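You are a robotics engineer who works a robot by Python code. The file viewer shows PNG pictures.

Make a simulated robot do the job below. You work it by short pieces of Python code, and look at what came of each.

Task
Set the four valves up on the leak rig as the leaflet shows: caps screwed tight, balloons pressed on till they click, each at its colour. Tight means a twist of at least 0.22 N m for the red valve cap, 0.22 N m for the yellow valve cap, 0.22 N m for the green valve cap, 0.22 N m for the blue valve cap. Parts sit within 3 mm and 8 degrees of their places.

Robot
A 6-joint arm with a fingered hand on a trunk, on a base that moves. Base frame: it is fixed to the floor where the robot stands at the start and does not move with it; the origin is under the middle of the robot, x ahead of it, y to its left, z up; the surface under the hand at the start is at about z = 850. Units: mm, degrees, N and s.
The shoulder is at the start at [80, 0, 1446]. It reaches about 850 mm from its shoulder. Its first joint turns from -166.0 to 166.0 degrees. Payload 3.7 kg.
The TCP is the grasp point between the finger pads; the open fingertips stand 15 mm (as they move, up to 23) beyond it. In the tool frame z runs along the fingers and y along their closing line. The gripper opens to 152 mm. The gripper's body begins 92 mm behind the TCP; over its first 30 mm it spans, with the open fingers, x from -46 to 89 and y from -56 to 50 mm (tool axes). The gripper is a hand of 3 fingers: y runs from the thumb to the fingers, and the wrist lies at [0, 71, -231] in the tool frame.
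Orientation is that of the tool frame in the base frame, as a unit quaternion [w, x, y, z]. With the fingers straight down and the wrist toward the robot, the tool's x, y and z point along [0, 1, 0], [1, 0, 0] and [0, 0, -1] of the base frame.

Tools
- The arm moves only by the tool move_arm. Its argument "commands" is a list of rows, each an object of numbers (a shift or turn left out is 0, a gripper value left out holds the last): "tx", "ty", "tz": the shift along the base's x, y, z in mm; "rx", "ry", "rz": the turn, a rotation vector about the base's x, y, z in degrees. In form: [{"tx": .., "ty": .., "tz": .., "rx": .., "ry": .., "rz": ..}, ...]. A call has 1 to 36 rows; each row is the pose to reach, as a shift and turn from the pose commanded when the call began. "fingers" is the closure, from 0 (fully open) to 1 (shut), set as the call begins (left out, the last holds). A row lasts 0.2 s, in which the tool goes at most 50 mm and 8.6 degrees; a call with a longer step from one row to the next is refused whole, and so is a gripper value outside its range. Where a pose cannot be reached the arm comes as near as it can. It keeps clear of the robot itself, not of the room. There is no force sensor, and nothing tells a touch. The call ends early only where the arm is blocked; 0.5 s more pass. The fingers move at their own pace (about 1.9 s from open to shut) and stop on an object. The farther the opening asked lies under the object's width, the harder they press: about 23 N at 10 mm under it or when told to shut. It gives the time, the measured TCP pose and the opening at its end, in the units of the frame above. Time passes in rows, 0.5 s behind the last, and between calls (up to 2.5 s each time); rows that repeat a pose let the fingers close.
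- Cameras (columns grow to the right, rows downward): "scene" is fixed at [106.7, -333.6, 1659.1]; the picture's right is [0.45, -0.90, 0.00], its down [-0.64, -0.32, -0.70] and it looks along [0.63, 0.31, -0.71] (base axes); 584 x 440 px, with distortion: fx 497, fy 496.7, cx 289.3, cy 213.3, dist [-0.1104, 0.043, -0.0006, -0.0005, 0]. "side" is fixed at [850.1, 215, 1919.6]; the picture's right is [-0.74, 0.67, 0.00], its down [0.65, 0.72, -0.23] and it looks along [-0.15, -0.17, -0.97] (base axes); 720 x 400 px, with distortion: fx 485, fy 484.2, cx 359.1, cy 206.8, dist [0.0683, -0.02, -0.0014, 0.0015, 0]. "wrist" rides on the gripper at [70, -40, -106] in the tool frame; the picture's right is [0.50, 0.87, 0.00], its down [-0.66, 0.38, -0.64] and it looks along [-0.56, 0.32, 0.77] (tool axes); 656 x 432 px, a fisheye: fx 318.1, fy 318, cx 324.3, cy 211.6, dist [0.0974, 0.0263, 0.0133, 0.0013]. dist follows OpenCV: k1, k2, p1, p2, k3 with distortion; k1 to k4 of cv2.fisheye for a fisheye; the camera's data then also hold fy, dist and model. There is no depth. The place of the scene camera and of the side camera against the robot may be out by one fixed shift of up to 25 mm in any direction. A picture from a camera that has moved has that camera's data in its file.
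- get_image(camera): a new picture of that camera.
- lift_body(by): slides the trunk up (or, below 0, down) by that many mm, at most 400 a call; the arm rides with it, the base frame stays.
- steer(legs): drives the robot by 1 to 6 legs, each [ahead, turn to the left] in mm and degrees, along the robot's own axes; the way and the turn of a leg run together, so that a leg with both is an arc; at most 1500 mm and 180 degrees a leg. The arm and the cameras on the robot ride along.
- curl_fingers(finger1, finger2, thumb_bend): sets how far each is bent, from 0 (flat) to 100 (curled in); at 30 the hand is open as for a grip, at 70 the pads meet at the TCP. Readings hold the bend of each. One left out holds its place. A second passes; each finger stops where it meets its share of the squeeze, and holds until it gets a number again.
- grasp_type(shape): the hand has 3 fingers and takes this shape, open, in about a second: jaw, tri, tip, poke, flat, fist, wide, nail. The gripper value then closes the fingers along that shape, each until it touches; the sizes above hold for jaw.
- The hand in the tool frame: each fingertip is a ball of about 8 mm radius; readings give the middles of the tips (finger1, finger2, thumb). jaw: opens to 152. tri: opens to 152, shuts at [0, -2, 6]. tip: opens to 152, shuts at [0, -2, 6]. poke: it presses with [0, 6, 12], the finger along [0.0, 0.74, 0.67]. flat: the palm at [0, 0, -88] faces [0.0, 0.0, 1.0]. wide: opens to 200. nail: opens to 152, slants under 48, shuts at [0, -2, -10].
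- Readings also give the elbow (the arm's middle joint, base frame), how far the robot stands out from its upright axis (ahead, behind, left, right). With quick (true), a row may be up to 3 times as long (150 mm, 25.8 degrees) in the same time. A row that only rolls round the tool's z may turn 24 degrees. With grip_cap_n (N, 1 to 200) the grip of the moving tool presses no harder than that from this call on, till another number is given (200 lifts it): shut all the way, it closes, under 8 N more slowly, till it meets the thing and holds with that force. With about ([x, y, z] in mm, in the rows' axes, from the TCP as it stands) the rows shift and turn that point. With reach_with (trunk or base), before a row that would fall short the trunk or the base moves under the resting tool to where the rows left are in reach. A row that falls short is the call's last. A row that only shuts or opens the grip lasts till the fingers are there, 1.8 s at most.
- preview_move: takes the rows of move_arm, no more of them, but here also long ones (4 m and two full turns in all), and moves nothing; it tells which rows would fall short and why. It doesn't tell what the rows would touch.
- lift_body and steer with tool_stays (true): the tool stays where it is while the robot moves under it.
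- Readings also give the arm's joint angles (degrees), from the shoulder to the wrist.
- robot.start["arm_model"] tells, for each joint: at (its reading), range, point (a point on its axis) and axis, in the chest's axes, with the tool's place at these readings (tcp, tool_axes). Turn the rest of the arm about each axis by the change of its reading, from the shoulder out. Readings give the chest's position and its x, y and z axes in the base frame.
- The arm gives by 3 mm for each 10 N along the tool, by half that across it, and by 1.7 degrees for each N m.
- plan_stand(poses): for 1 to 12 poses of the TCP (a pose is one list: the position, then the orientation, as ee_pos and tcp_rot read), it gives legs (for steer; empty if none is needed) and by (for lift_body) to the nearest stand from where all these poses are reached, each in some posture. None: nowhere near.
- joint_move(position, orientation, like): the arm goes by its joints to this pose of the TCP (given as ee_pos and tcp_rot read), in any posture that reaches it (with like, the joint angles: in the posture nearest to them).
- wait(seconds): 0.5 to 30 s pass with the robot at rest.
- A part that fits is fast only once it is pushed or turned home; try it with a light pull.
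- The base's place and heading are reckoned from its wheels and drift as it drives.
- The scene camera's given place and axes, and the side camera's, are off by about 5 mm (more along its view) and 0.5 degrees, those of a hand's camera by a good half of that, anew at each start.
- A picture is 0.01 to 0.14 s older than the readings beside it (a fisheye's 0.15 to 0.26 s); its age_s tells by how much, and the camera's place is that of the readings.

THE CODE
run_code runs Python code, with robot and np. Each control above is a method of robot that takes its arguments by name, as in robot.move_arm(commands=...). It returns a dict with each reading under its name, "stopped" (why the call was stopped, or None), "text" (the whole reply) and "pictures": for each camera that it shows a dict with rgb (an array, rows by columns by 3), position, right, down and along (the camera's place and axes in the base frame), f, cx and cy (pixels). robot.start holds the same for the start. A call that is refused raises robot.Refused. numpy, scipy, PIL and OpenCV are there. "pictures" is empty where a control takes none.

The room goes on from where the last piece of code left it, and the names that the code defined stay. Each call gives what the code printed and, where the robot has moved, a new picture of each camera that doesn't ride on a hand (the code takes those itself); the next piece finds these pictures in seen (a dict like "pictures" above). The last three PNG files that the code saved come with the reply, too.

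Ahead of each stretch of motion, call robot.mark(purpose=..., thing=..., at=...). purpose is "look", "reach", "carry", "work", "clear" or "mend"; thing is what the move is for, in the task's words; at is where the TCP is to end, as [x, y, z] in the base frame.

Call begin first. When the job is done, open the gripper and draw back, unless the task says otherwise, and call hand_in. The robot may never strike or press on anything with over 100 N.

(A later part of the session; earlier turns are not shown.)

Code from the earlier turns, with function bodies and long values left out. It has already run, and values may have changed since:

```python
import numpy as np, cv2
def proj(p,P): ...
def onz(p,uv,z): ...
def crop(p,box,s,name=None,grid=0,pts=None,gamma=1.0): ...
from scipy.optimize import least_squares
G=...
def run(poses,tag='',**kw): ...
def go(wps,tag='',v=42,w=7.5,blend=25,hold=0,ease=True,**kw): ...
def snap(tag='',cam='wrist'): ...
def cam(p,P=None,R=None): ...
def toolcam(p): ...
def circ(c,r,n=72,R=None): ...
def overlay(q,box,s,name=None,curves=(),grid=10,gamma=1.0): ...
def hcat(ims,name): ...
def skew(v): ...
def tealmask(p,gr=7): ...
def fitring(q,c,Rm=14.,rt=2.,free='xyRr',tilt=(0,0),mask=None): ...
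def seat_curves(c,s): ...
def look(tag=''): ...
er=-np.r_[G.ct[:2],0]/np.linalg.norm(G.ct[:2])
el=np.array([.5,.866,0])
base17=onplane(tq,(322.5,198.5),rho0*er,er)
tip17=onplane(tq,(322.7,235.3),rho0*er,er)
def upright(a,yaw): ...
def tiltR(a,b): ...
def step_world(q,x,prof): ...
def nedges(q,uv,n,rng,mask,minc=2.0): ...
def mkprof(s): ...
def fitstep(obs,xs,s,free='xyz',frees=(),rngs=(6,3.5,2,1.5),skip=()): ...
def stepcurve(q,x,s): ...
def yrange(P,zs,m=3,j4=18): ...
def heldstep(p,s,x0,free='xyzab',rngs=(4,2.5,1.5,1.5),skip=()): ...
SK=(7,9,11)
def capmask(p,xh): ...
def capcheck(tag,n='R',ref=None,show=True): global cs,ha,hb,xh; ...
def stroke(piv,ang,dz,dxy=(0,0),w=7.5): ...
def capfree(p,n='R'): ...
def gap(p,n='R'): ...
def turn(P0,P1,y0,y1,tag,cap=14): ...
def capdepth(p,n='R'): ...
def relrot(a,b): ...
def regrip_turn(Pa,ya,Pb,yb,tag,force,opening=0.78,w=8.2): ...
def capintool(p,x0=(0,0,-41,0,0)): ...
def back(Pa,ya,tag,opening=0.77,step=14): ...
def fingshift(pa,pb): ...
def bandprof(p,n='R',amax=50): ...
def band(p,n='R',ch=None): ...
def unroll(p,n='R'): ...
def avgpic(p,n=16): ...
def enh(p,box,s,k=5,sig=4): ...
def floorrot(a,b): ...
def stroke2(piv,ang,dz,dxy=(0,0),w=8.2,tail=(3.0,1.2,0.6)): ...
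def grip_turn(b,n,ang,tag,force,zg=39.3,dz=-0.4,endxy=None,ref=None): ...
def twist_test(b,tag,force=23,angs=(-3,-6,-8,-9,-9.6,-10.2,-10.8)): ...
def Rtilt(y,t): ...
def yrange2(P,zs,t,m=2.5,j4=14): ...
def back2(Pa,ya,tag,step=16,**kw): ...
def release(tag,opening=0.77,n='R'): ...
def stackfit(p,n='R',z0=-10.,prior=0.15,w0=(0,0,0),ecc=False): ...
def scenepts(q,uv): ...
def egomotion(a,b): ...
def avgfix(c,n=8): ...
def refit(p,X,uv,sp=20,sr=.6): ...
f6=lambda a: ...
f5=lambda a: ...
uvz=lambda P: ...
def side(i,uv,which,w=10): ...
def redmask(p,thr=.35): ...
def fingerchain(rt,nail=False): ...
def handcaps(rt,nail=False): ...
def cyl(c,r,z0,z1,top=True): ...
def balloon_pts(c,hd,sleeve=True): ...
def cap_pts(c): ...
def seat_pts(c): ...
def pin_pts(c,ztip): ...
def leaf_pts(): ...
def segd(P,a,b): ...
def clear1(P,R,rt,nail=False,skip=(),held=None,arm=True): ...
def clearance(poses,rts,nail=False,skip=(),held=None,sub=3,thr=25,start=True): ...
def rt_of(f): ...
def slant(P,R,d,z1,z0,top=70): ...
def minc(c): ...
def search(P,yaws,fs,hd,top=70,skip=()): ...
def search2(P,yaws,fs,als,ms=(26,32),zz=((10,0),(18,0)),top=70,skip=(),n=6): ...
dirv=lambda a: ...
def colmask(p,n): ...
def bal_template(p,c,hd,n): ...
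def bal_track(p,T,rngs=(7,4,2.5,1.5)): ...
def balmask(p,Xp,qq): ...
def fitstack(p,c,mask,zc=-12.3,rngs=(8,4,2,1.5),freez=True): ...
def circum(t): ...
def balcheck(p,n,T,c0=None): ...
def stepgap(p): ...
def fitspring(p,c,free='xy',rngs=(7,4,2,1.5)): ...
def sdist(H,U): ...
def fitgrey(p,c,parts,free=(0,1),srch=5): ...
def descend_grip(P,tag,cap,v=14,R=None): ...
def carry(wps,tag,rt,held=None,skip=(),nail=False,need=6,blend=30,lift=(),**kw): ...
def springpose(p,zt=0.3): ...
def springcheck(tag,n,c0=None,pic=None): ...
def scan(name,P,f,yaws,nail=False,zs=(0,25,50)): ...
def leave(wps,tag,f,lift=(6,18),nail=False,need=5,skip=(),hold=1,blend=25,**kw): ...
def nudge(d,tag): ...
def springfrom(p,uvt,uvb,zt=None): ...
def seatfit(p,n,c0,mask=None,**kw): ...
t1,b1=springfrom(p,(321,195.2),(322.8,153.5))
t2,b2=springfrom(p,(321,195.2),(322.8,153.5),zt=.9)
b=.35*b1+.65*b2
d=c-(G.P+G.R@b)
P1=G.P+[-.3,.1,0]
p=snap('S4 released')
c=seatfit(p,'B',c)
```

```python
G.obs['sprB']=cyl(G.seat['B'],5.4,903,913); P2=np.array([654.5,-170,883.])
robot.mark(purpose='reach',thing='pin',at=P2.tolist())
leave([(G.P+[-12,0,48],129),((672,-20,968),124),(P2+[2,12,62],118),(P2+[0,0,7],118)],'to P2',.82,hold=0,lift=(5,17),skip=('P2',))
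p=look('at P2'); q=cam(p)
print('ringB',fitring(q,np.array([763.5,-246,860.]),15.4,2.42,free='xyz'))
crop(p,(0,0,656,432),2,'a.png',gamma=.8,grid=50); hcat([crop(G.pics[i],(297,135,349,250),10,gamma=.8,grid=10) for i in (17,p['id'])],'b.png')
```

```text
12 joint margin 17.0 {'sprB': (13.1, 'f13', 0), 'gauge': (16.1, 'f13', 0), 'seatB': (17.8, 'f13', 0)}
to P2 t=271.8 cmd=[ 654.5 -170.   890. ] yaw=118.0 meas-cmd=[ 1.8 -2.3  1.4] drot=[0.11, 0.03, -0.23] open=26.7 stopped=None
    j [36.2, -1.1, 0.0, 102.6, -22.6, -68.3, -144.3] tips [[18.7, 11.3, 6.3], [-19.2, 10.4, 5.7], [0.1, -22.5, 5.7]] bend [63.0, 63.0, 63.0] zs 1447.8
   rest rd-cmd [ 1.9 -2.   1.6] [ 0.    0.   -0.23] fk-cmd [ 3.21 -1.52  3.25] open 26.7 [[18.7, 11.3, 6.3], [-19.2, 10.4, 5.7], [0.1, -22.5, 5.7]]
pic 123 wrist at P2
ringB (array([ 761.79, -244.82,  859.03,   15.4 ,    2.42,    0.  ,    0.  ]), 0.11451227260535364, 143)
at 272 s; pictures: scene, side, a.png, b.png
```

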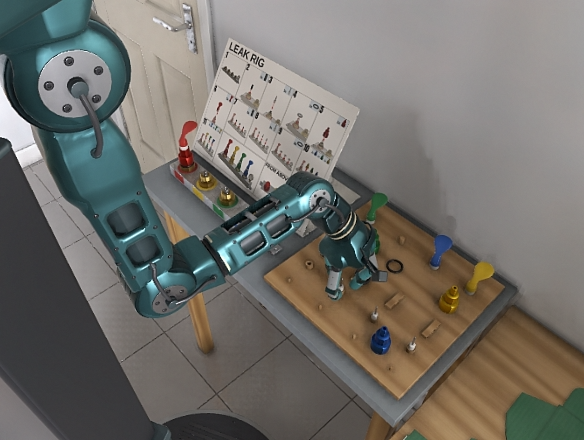

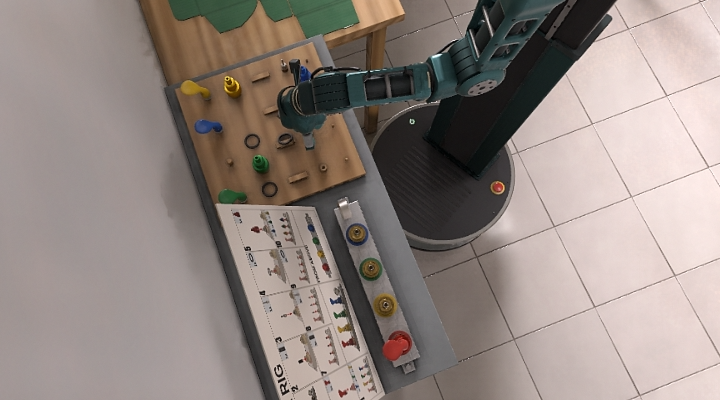

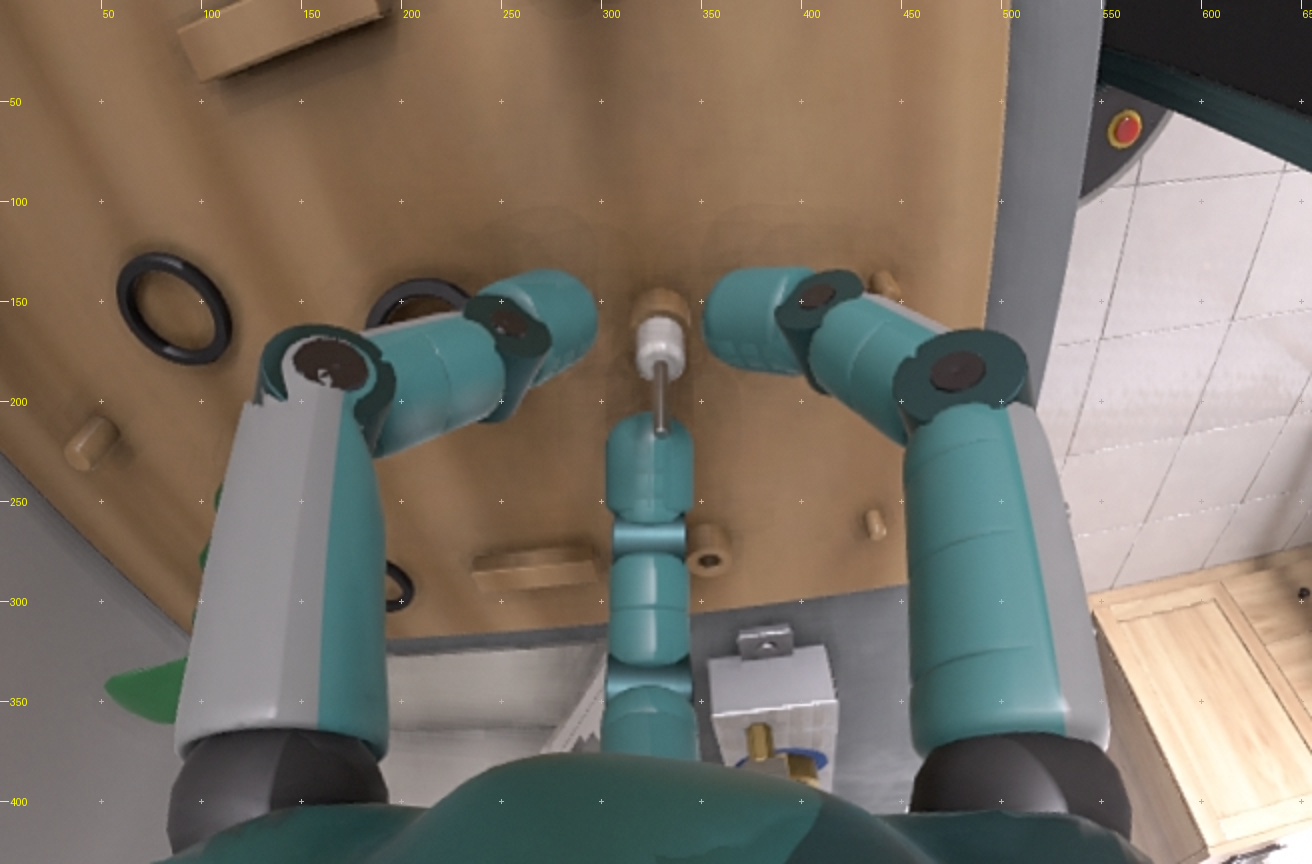

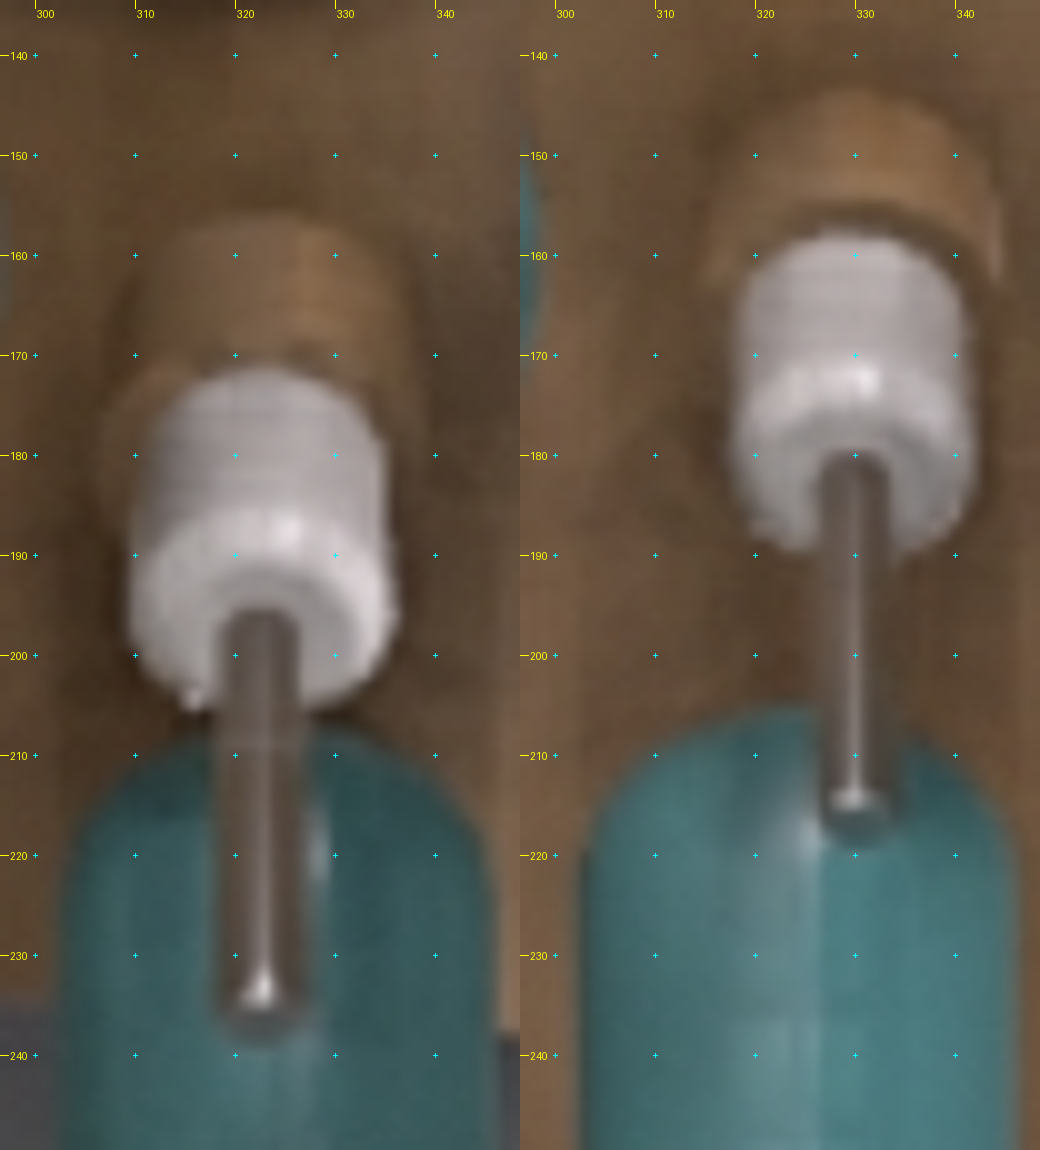

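```python
for i in (17,19,101,123):
    q=cam(i); out=[]
    for nm,c0 in (('A',(806.5,-132,860.)),('B',(763,-246,860.))):
        uv=proj(q,c0)[0]
        if 20<uv[0]<636 and 20<uv[1]<412 and not tealmask(G.pics[i])[int(uv[1]),int(uv[0])]:
            x,e,n=fitring(q,np.array(c0),15.4,2.42,free='xyz'); out.append((nm,np.round(x[:3],2),round(e,2),n))
    print(i,out)
def rodsolve(q,uvb,uvt,L=22.04):
    # upright rod of known length: depth from the two ends
    f=lambda z:(onz(q,uvb,z[0])-onz(q,uvt,z[0]+L))[:2]
    o=least_squares(f,[882.]); return onz(q,uvb,o.x[0]),o.fun
print(rodsolve(cam(17),(322.5,198.5),(322.7,235.3)),rodsolve(cam(123),(329.9,182.6),(330.3,216.0)))
for i in (17,123):
    X,t,e=fitstep([(cam(i),tealmask(G.pics[i]))],[np.r_[onz(cam(i),((322.5,198.5),(329.9,182.6))[i>20],882)[:2],870,0,0]],[5.6,10.3,4.2,12.3,1.7,34.3],free='xyz',skip=(1,3,5,9),rngs=(3,2,1.5)); print(i,X,e)
crop(G.pics[17],(0,0,656,432),2,'a.png',gamma=.8,grid=50)
```

```text
17 [('A', array([ 805.06, -132.2 ,  861.37]), 0.14, 143)]
19 [('A', array([ 805.18, -133.04,  861.52]), 0.15, 142)]
101 [('A', array([ 677.46, -183.9 ,  940.31]), 0.35, 19), ('B', array([ 764.7 , -246.12,  861.11]), 0.11, 143)]
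123 [('B', array([ 761.79, -244.82,  859.03]), 0.11, 143)]
(array([682.91, -88.54, 882.45]), array([ 0.12, -0.03])) (array([ 650.56, -170.45,  883.05]), array([-0.17,  0.1 ]))
17 [[683.02 -88.3  870.03   0.     0.  ]] (0.22, 102)
123 [[ 652.66 -166.91  864.86    0.      0.  ]] (0.19, 103)
at 272 s; pictures: a.png
```

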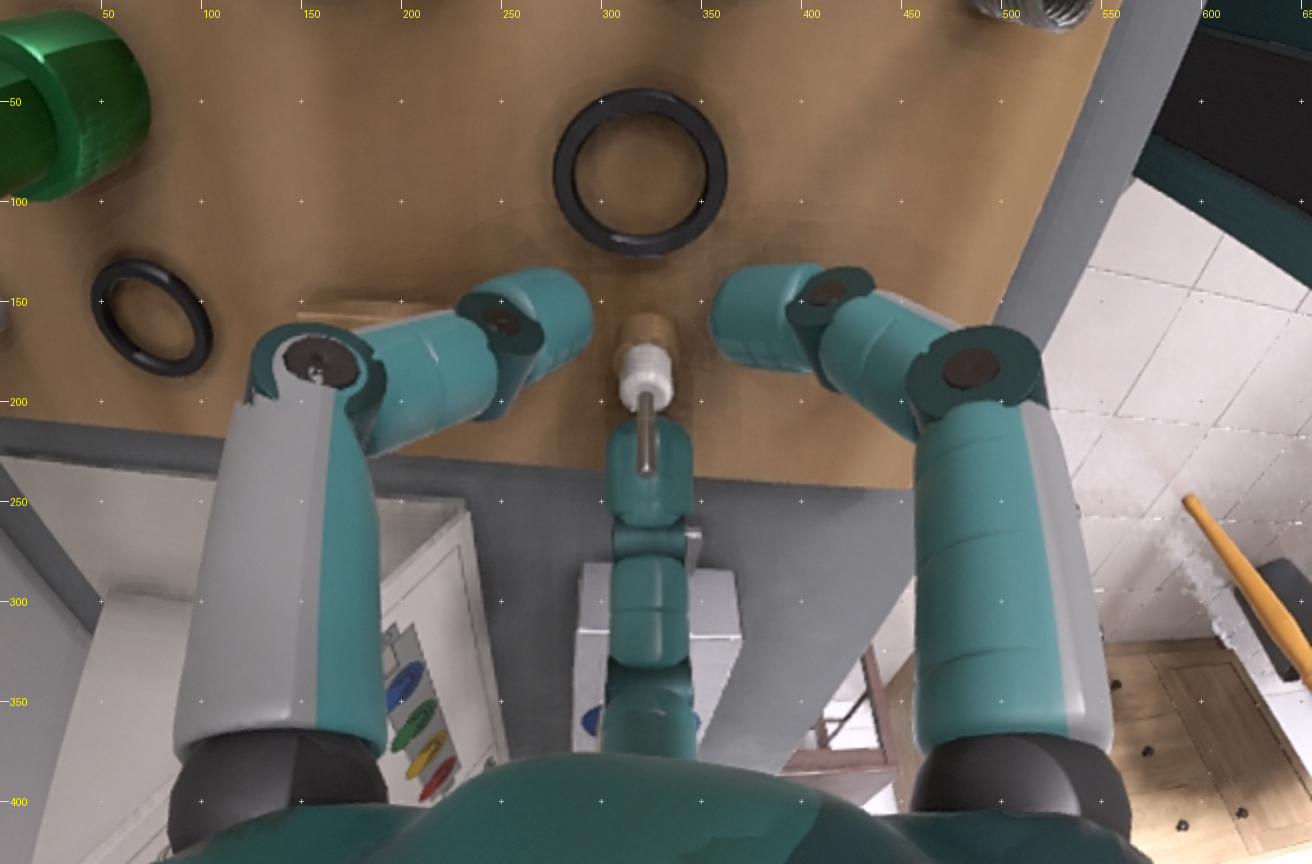

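```python
c=onz(cam(123),(329.9,182.6),880.2); print(c)
p=descend_grip([c[0]-.3,c[1],880.0],'P2',6,v=6)
print('ringB',fitring(cam(p),np.array([762,-245,859.]),15.4,2.42,free='xyz'),circum(p['rd']['fingertips']))
hcat([crop(G.pics[i],(297,165,349,250),12,gamma=.8,grid=10) for i in (18,p['id'])],'b.png')
```

```text
[ 651.55 -168.73  880.2 ]
P2 down t=273.5 cmd=[ 651.3 -168.7  880. ] yaw=118.0 meas-cmd=[ 1.5 -1.7  2.3] drot=[0.0, 0.0, -0.23] open=26.7 stopped=None
    j [36.3, -1.9, 0.0, 101.2, -23.0, -66.2, -143.4] tips [[18.7, 11.3, 6.3], [-19.2, 10.4, 5.7], [0.1, -22.5, 5.7]] bend [63.0, 63.0, 63.0] zs 1447.8
P2 grip t=275.0 cmd=[ 651.3 -168.7  880. ] yaw=118.0 meas-cmd=[ 2.6 -2.5  3.7] drot=[-0.17, 0.19, -0.12] open=7.8 stopped=None
    j [36.2, -1.9, 0.0, 101.4, -23.0, -66.3, -143.4] tips [[8.5, 4.6, 5.1], [-11.1, 6.0, 4.9], [0.2, -11.3, 6.3]] bend [70.0, 68.0, 68.0] zs 1447.8
pic 124 wrist P2 grip
ringB (array([ 762.02, -244.73,  857.6 ,   15.4 ,    2.42,    0.  ,    0.  ]), 0.1444483667848407, 143) [-1.69 -0.2 ]
at 275 s; pictures: scene, side, b.png
```

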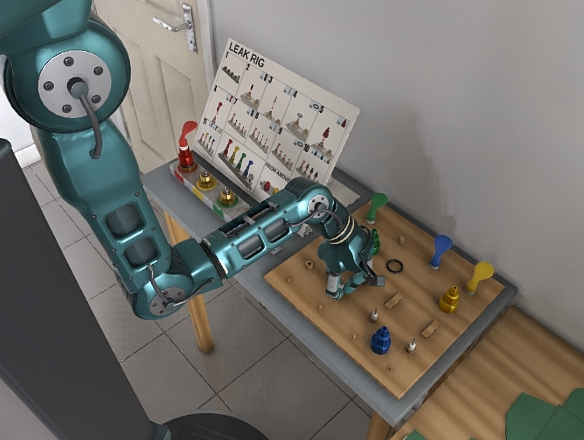

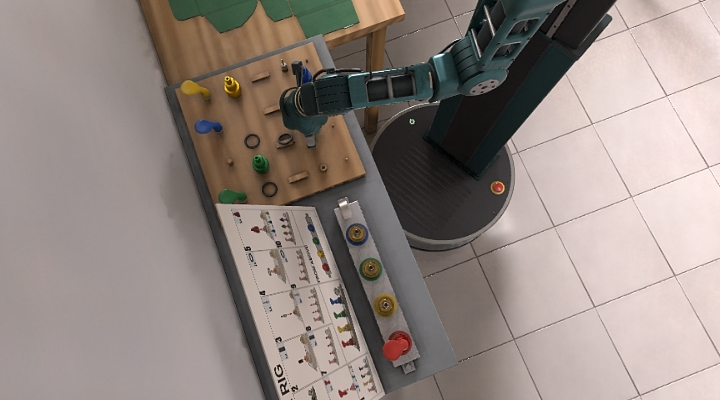

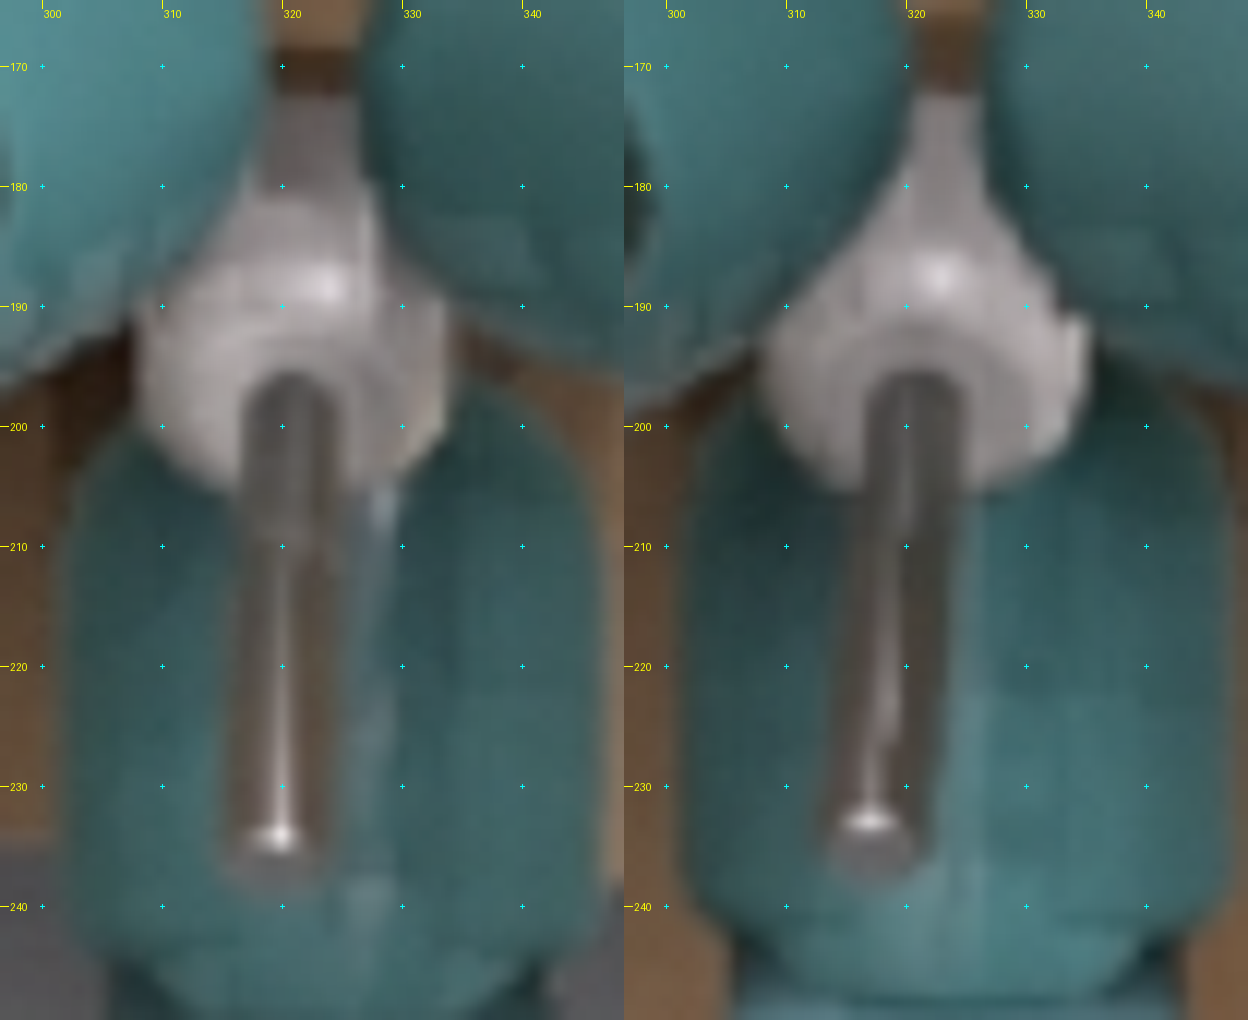

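```python
G.obs.pop('P2'); HP=[((0,0,0),(0,0,18),5.6)]
Ph=G.seat['Y']+[1,0,57]
robot.mark(purpose='carry',thing='pin',at=(G.seat['Y']+[0,0,23]).tolist())
carry([(G.P+[0,0,62],120),((690,70,975),143),(Ph+[-10,-14,14],159),(Ph,159)],'P2 to Y',12,HP,lift=(4,12),blend=22)
p=look('P2 over Y'); c=seatfit(p,'Y',G.seat['Y'],use=(0,1,2),extra=[(5.6,0,10)]); print(circum(p['rd']['fingertips']))
hcat([overlay(cam(p),(295,95,355,170),11,None,[circ(c,11.64,60),circ(c+[0,0,10],5.4,30)],gamma=.7),crop(p,(297,175,349,250),11,gamma=.8,grid=10)],'a.png')
```

```text
15 joint margin 22.0 {}
P2 to Y t=278.5 cmd=[788.4 225.4 960.5] yaw=159.0 meas-cmd=[ 0.1 -2.3  1.2] drot=[0.03, 0.16, -0.1] open=7.6 stopped=None
    j [-24.0, 21.5, 0.0, 87.0, -30.9, -82.8, -130.6] tips [[7.8, 5.5, 6.3], [-9.6, 5.6, 5.3], [0.2, -11.3, 6.3]] bend [70.0, 69.0, 68.0] zs 1447.8
   rest rd-cmd [ 0.1 -2.6  1.2] [ 0.09  0.06 -0.19] fk-cmd [ 0.75 -2.3   2.01] open 7.6 [[7.8, 5.5, 6.3], [-9.6, 5.6, 5.3], [0.2, -11.3, 6.3]]
pic 125 wrist P2 over Y
 seat [787.95 226.57 903.65] (0.26, 128)
[-0.94 -0.67]
at 279 s; pictures: scene, side, a.png
```

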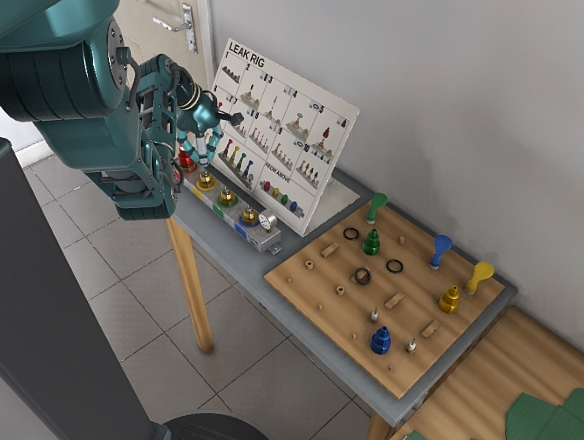

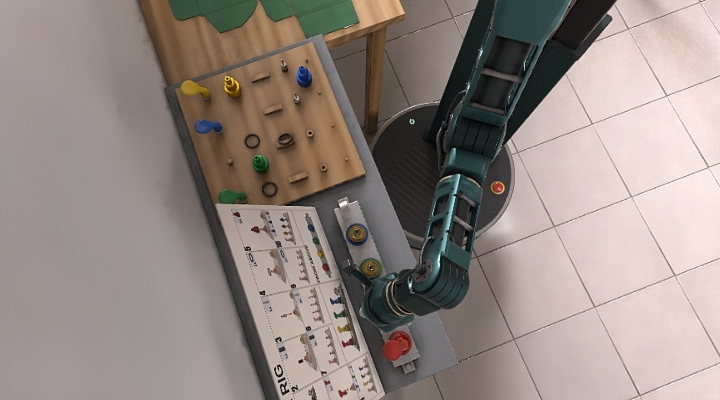

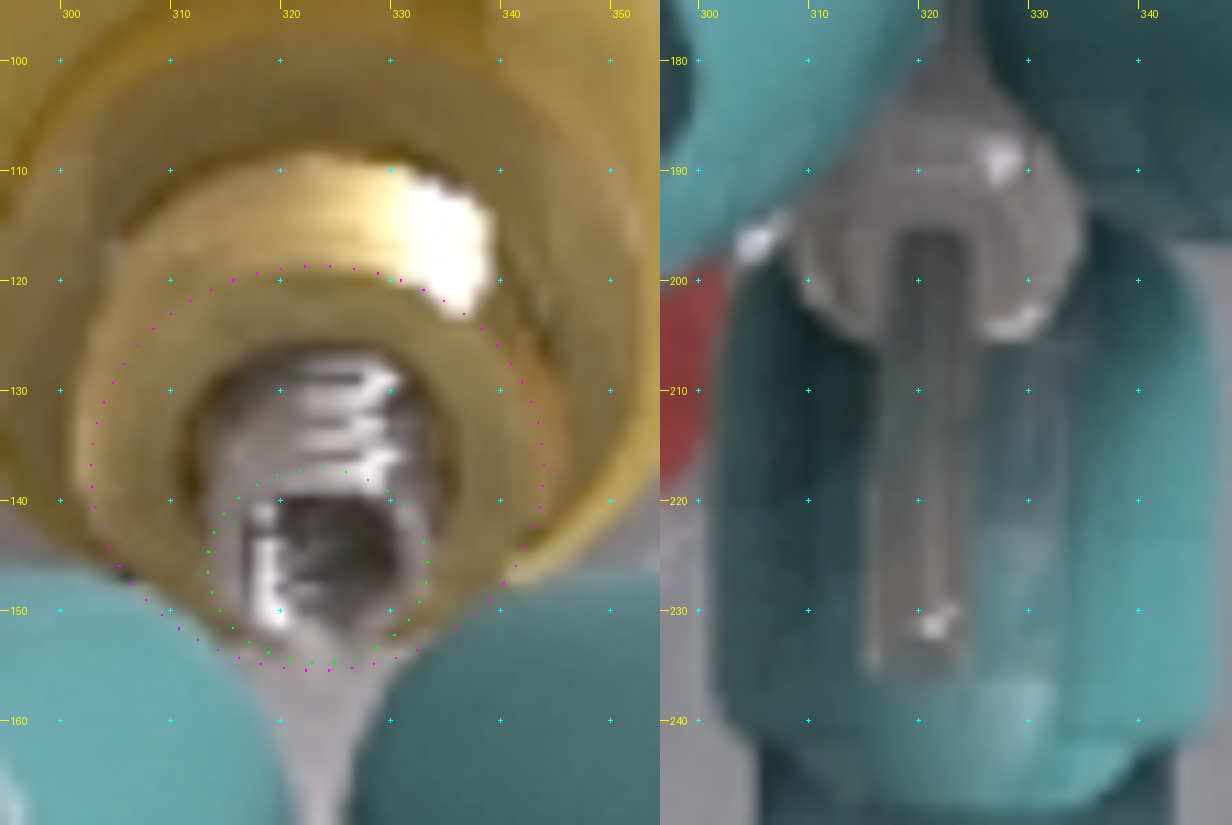

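```python
def pinfrom(p,uvb,uvt,zb=None,g=None,L=22.04):
    q=toolcam(p); g=circum(p['rd']['fingertips']) if g is None else np.array(g)
    def f(zb):
        b=onz(q,uvb,zb); t=onz(q,uvt,zb-L)
        for i in range(3): t=onz(q,uvt,zb-np.sqrt(L*L-np.sum((t-b)[:2]**2)))
        a=(b-t)/np.linalg.norm(b-t); return b,a,((b+a*(5.5-zb))[:2]-g)@er[:2]
    if zb is None: zb=least_squares(lambda z:f(z[0])[2],[0.]).x[0]
    b,a,r=f(zb); s=b+a*20.3; print('  base',np.round(b,2),'spigot er/el/z',np.round([s@er,s@el,s[2]],2),'tips er/el',np.round([g@er[:2],g@el[:2]],2),'res',round(r,2),'lean er/el',np.round(np.degrees([a@er,a@el]),1)); return b,a
pinfrom(G.pics[124],(320.8,198.6),(317.2,235)); pinfrom(G.pics[124],(320.8,198.6),(317.2,235),1.2)
pinfrom(p,(321.2,198.6),(319.7,233.3)); pinfrom(p,(321.2,198.6),(319.7,233.3),1.2)
print('red pin, as inserted'); 
for i in (24,25):
    for zb in (None,-.46,-2): 
        b,a=pinfrom(G.pics[i],(320.3,202.6),(318.2,241.5),zb); pp=G.pics[i]; cc=seatfit(pp,'R',[814.9,300.3,903],use=(0,1,2)) if zb is None else cc; print('     spigot-spring top',np.round(pp['cmdP']+pp['cmdR']@(b+a*20.3)-cc-[0,0,10],2))
```

```text
base [-1.6  -0.01  0.62] spigot er/el/z [ 1.34  0.29 20.89] tips er/el [ 1.37 -1.02] res 0.0 lean er/el [-0.1  3.1]
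  base [-1.99  0.21  1.2 ] spigot er/el/z [ 1.68  0.29 21.47] tips er/el [ 1.37 -1.02] res 0.43 lean er/el [-0.4  3.1]
  base [-0.43 -0.47 -0.98] spigot er/el/z [ 1.19 -0.24 19.29] tips er/el [ 0.47 -1.05] res 0.0 lean er/el [3.  1.1]
  base [-1.9   0.35  1.2 ] spigot er/el/z [ 2.51 -0.25 21.48] tips er/el [ 0.47 -1.05] res 1.49 lean er/el [1.9 1.1]
red pin, as inserted
  base [-2.85  0.46 -0.44] spigot er/el/z [ 1.7  -0.44 19.82] tips er/el [ 2.4  -1.19] res -0.0 lean er/el [-2.8  1.6]
 seat [815.4  299.86 904.75] (0.13, 103)
     spigot-spring top [-0.97  1.33 -0.33]
  base [-2.83  0.46 -0.46] spigot er/el/z [ 1.69 -0.44 19.81] tips er/el [ 2.4  -1.19] res -0.01 lean er/el [-2.8  1.6]
     spigot-spring top [-0.97  1.32 -0.32]
  base [-1.76 -0.14 -2.  ] spigot er/el/z [ 0.8  -0.44 18.28] tips er/el [ 2.4  -1.19] res -1.19 lean er/el [-1.9  1.6]
     spigot-spring top [-0.83  0.37  1.17]
  base [-2.85  0.46 -0.44] spigot er/el/z [ 1.7  -0.44 19.82] tips er/el [ 2.4  -1.19] res -0.0 lean er/el [-2.8  1.6]
 seat [814.65 300.18 903.77] (0.13, 95)
     spigot-spring top [-0.12  0.81 -4.35]
  base [-2.83  0.46 -0.46] spigot er/el/z [ 1.69 -0.44 19.81] tips er/el [ 2.4  -1.19] res -0.01 lean er/el [-2.8  1.6]
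     spigot-spring top [-0.12  0.8  -4.34]
  base [-1.76 -0.14 -2.  ] spigot er/el/z [ 0.8  -0.44 18.28] tips er/el [ 2.4  -1.19] res -1.19 lean er/el [-1.9  1.6]
     spigot-spring top [ 0.02 -0.15 -2.85]
at 279 s; pictures: none, as the robot has not moved
```

```python
b,a=pinfrom(p,(321.2,198.6),(319.7,233.3),0.1); sp=b+a*20.3
Rn=upright(a,159); Pn=c+[-.5,0,10+2]-Rn@sp
go([(Pn,Rn)],'P2 above',v=10,w=2)
def pincheck(tag,n,c0):
    p=look(tag); c=seatfit(p,n,c0,use=(0,1,2),extra=[(5.6,0,10)]); print(' spigot - spring top',np.round(G.P+G.R@sp-c-[0,0,10],2),'tips',np.round(circum(p['rd']['fingertips']),2))
    prev=G.pics[p['id']-1]
    hcat([overlay(cam(p),(290,115,360,190),8,None,[circ(c,11.64,60),circ(c,7.3,40),circ(c+[0,0,10],5.4,30)],gamma=.7),crop(prev,(303,185,339,245),10,gamma=.8,grid=10),crop(p,(303,185,339,245),10,gamma=.8,grid=10)],'a.png')
    return p,c
p,c=pincheck('P2 above','Y',c)
```

```text
base [-1.16 -0.06  0.1 ] spigot er/el/z [ 1.84 -0.24 20.38] tips er/el [ 0.47 -1.05] res 0.73 lean er/el [2.5 1.1]
P2 above t=280.3 cmd=[787.  225.5 936.1] yaw=159.0 meas-cmd=[ 0.7 -0.9  0.9] drot=[0.09, -0.02, -0.19] open=7.8 stopped=None
    j [-25.6, 20.8, 0.0, 82.3, -34.7, -78.7, -126.8] tips [[8.3, 4.6, 5.4], [-9.6, 5.6, 5.3], [0.2, -11.3, 6.3]] bend [70.0, 69.0, 68.0] zs 1447.8
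   rest rd-cmd [ 0.82 -0.92  0.53] [ 0.09 -0.02 -0.19] fk-cmd [ 1.52 -1.56  2.23] open 7.3 [[9.0, 4.9, 5.9], [-10.5, 5.7, 4.8], [0.2, -11.3, 6.3]]
pic 126 wrist P2 above
 seat [786.43 225.6  903.55] (0.19, 96)
 spigot - spring top [1.02 0.97 2.09] tips [-0.97 -0.17]
at 281 s; pictures: scene, side, a.png
```

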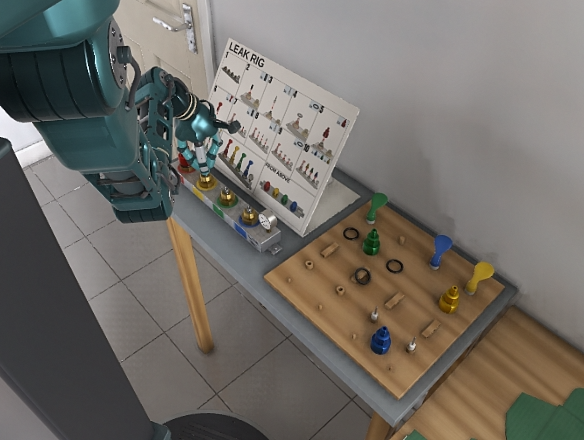

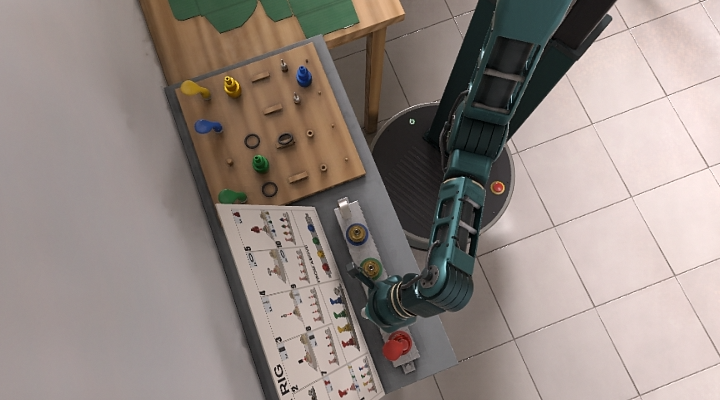

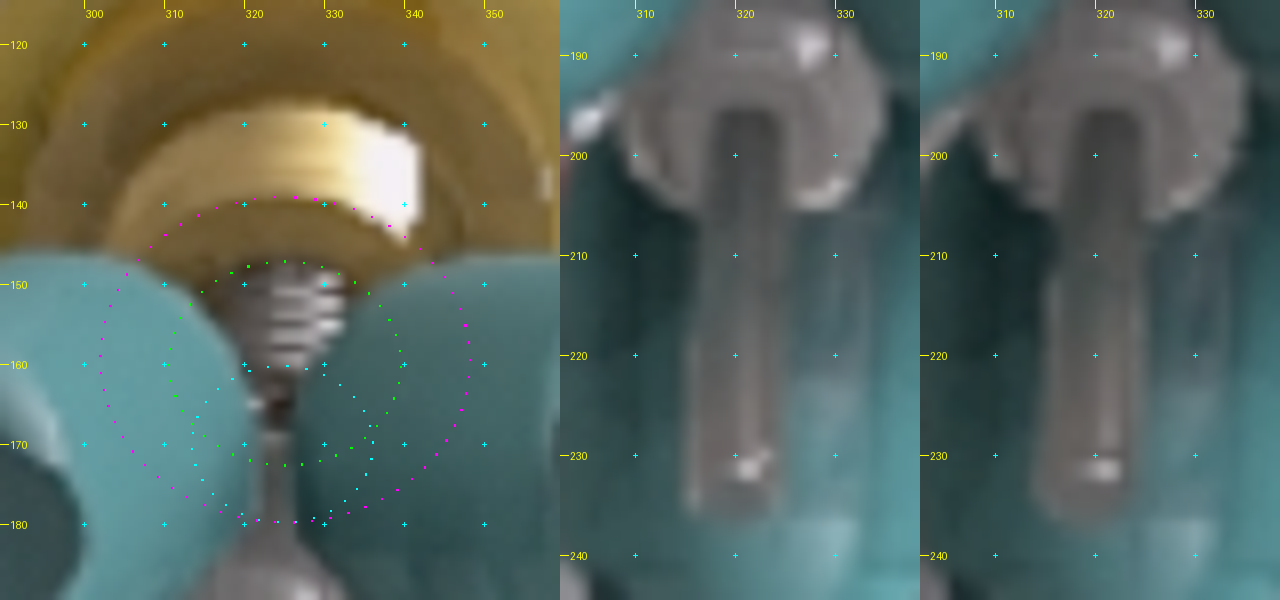

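```python
P1=G.P+[-.95,-1.0,0]; run([(P1+[0,0,-z],G.R) for z in (.5,2.6,5.3)],'P2 dip'); p,c=pincheck('P2 dip','Y',c)
```

```text
P2 dip t=281.9 cmd=[786.  224.5 930.8] yaw=159.0 meas-cmd=[ 0.3 -1.9  0.5] drot=[0.09, -0.02, -0.19] open=7.2 stopped=None
    j [-25.6, 20.4, 0.0, 81.6, -34.8, -77.8, -126.2] tips [[9.0, 4.9, 5.9], [-10.5, 5.7, 4.8], [0.2, -11.3, 6.3]] bend [69.0, 68.0, 68.0] zs 1447.8
   rest rd-cmd [ 0.27 -1.92  0.63] [ 0.09 -0.02 -0.19] fk-cmd [ 1.55 -1.07  2.44] open 7.2 [[9.0, 4.9, 5.9], [-10.5, 5.7, 4.8], [0.2, -11.3, 6.3]]
pic 127 wrist P2 dip
 seat [786.89 225.96 905.03] (0.2, 90)
 spigot - spring top [-0.39 -0.38 -4.68] tips [-0.97 -0.17]
at 282 s; pictures: scene, side, a.png
```

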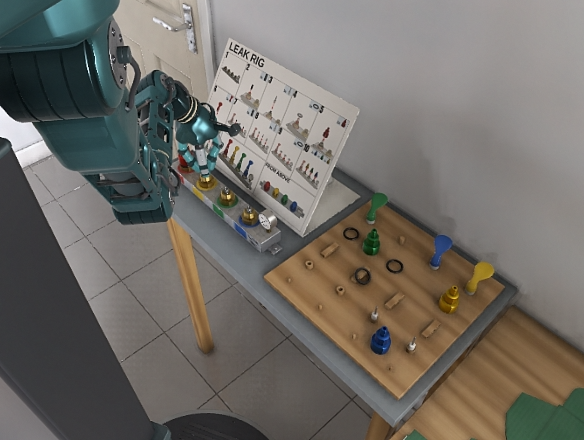

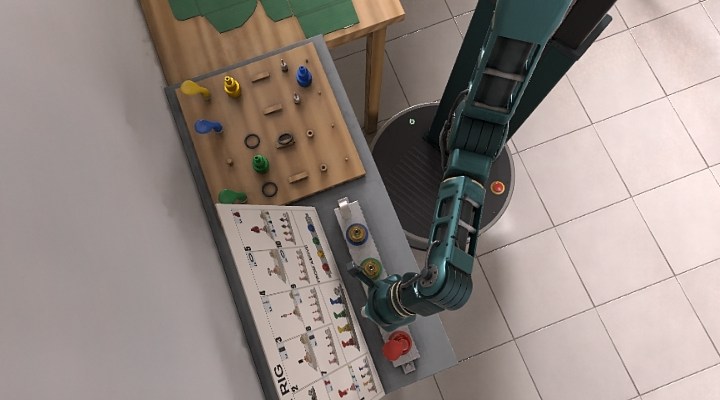

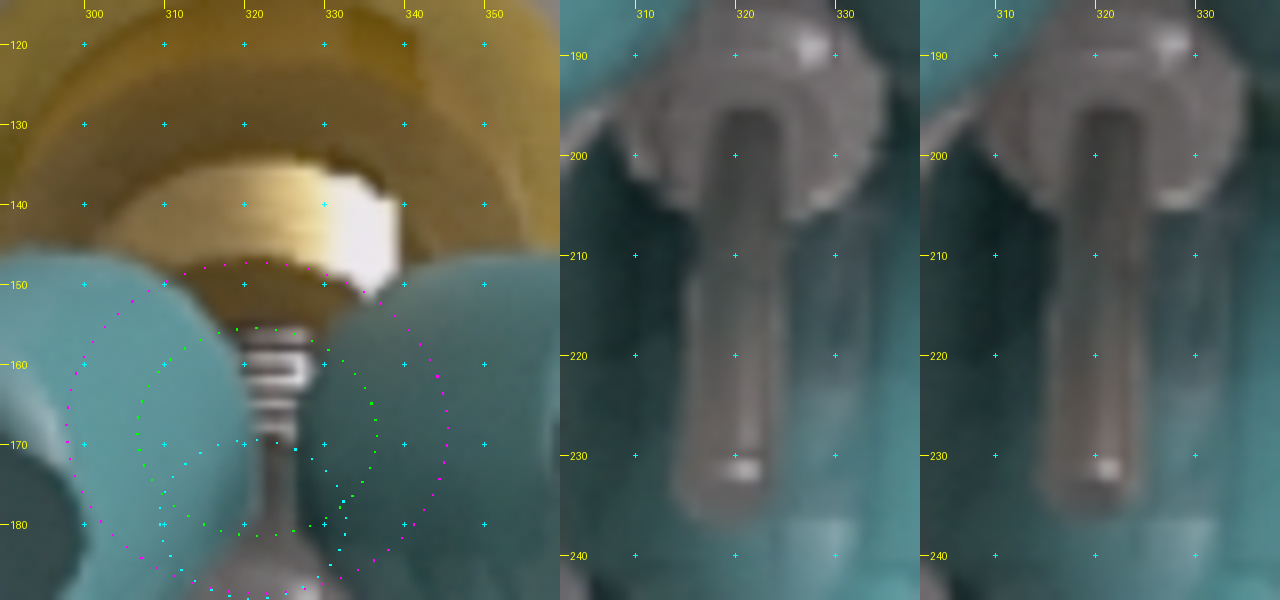

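```python
def pinseated(p,n,c0):
    c=seatfit(p,n,c0,use=(0,1,2),extra=[(5.8,0,23),(2,23,45)],mask=tealmask(p)); q=cam(p)
    overlay(q,(285,130,365,250),7,'a.png',[circ(c+[0,0,10],5.6,30),circ(c+[0,0,22.3],1.7,12),circ(c+[0,0,44.3],1.7,12)],gamma=.7); return c
P1=G.P+[.2,.1,0]; run([(P1+[0,0,-z],G.R) for z in (2.6,4.2)],'P2 in'); run([(G.P.copy(),G.R)],'P2 release',fingers=.81); p=snap('P2 released'); c=pinseated(p,'Y',c)
```

```text
P2 in t=283.3 cmd=[786.2 224.6 926.6] yaw=159.0 meas-cmd=[ 2.9 -0.9  1.9] drot=[0.09, -0.02, -0.19] open=7.4 stopped=None
    j [-25.6, 20.6, 0.0, 80.4, -34.9, -76.9, -125.6] tips [[9.0, 4.9, 5.9], [-10.5, 5.7, 4.8], [0.2, -11.3, 6.3]] bend [69.0, 68.0, 68.0] zs 1447.8
P2 release t=284.7 cmd=[786.2 224.6 926.6] yaw=159.0 meas-cmd=[ 2.7 -1.   1.9] drot=[0.09, -0.02, -0.19] open=28.0 stopped=None
    j [-25.6, 20.6, 0.0, 80.4, -34.9, -76.9, -125.6] tips [[19.9, 11.5, 5.7], [-18.9, 10.7, 5.4], [-0.2, -22.3, 5.5]] bend [63.0, 63.0, 63.0] zs 1447.8
pic 128 wrist P2 released
 seat [785.78 225.   905.59] (0.19, 79)
at 285 s; pictures: scene, side, a.png
```

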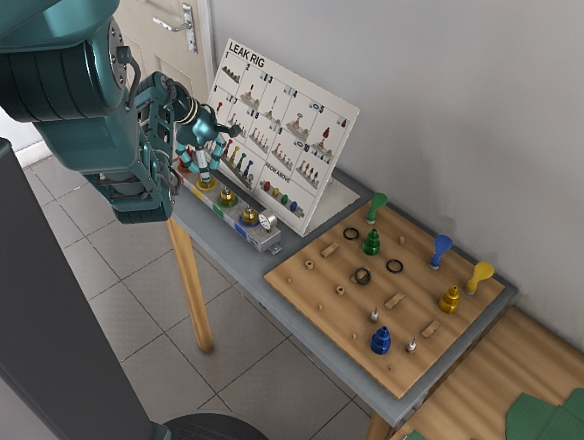

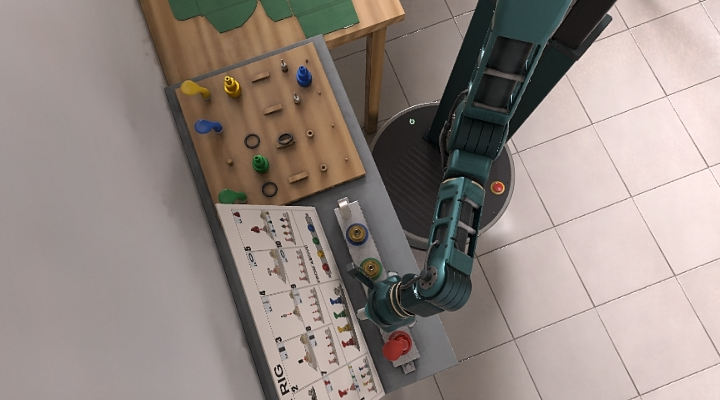

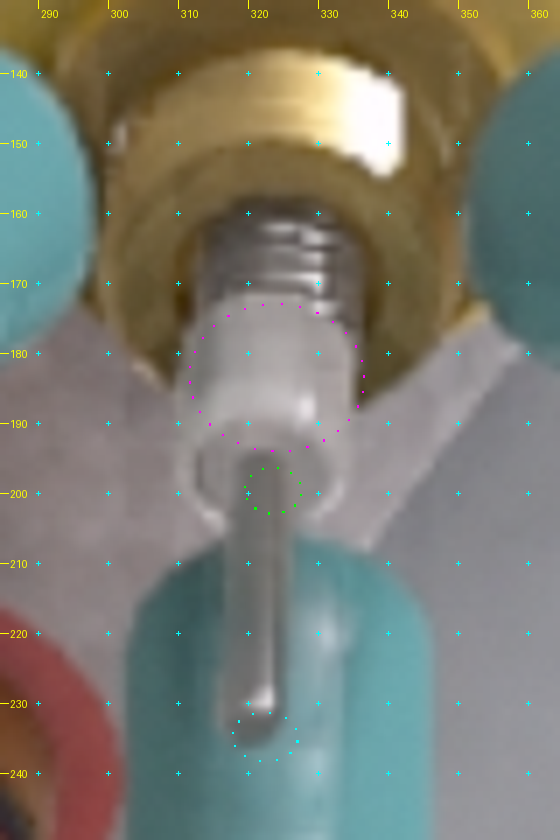

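```python
G.obs['pinY']=pin_pts(G.seat['Y'],947.8); P3=np.array([622.3,-252.3,883.])
robot.mark(purpose='reach',thing='pin',at=P3.tolist())
leave([(G.P+[-2,-3,58],158),((670,40,978),128),(P3+[4,18,66],96),(P3+[0,0,7],95)],'to P3',.82,hold=0,lift=(8,26),skip=('P3',),blend=18)
p=look('at P3'); q=cam(p)
print('ringB',fitring(q,np.array([763,-245.5,860.]),15.4,2.42,free='xyz'))
print('capB',fitstep([(q,tealmask(p))],[[576,-280,858,0,0]],G.cap,free='xyz',skip=SK)[::2])
crop(p,(0,0,656,432),2,'a.png',gamma=.8,grid=50); crop(p,(297,135,349,235),10,'b.png',gamma=.8,grid=10)
```

```text
18 joint margin 15.0 {'pinY': (10.0, 'f23', 0), 'capB': (19.5, 'f13', 15)}
to P3 t=288.7 cmd=[ 622.3 -252.3  890. ] yaw=95.0 meas-cmd=[-0.4 -0.5 -1.6] drot=[0.11, 0.12, -0.19] open=26.7 stopped=None
    j [48.2, 4.9, 0.0, 95.2, -28.4, -71.8, -133.2] tips [[18.6, 11.3, 5.7], [-18.9, 10.7, 5.4], [0.4, -22.6, 6.5]] bend [63.0, 63.0, 63.0] zs 1447.8
   rest rd-cmd [-0.3 -0.1 -1.3] [-0.    0.11 -0.07] fk-cmd [ 1.09 -0.2   1.96] open 26.7 [[18.6, 11.3, 5.7], [-18.9, 10.7, 5.4], [0.4, -22.6, 6.5]]
pic 129 wrist at P3
ringB (array([ 764.3 , -245.43,  861.04,   15.4 ,    2.42,    0.  ,    0.  ]), 0.11106124143130458, 144)
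capB (array([[ 575.54, -280.66,  858.76,    0.  ,    0.  ]]), (0.44, 174))
at 289 s; pictures: scene, side, a.png, b.png
```

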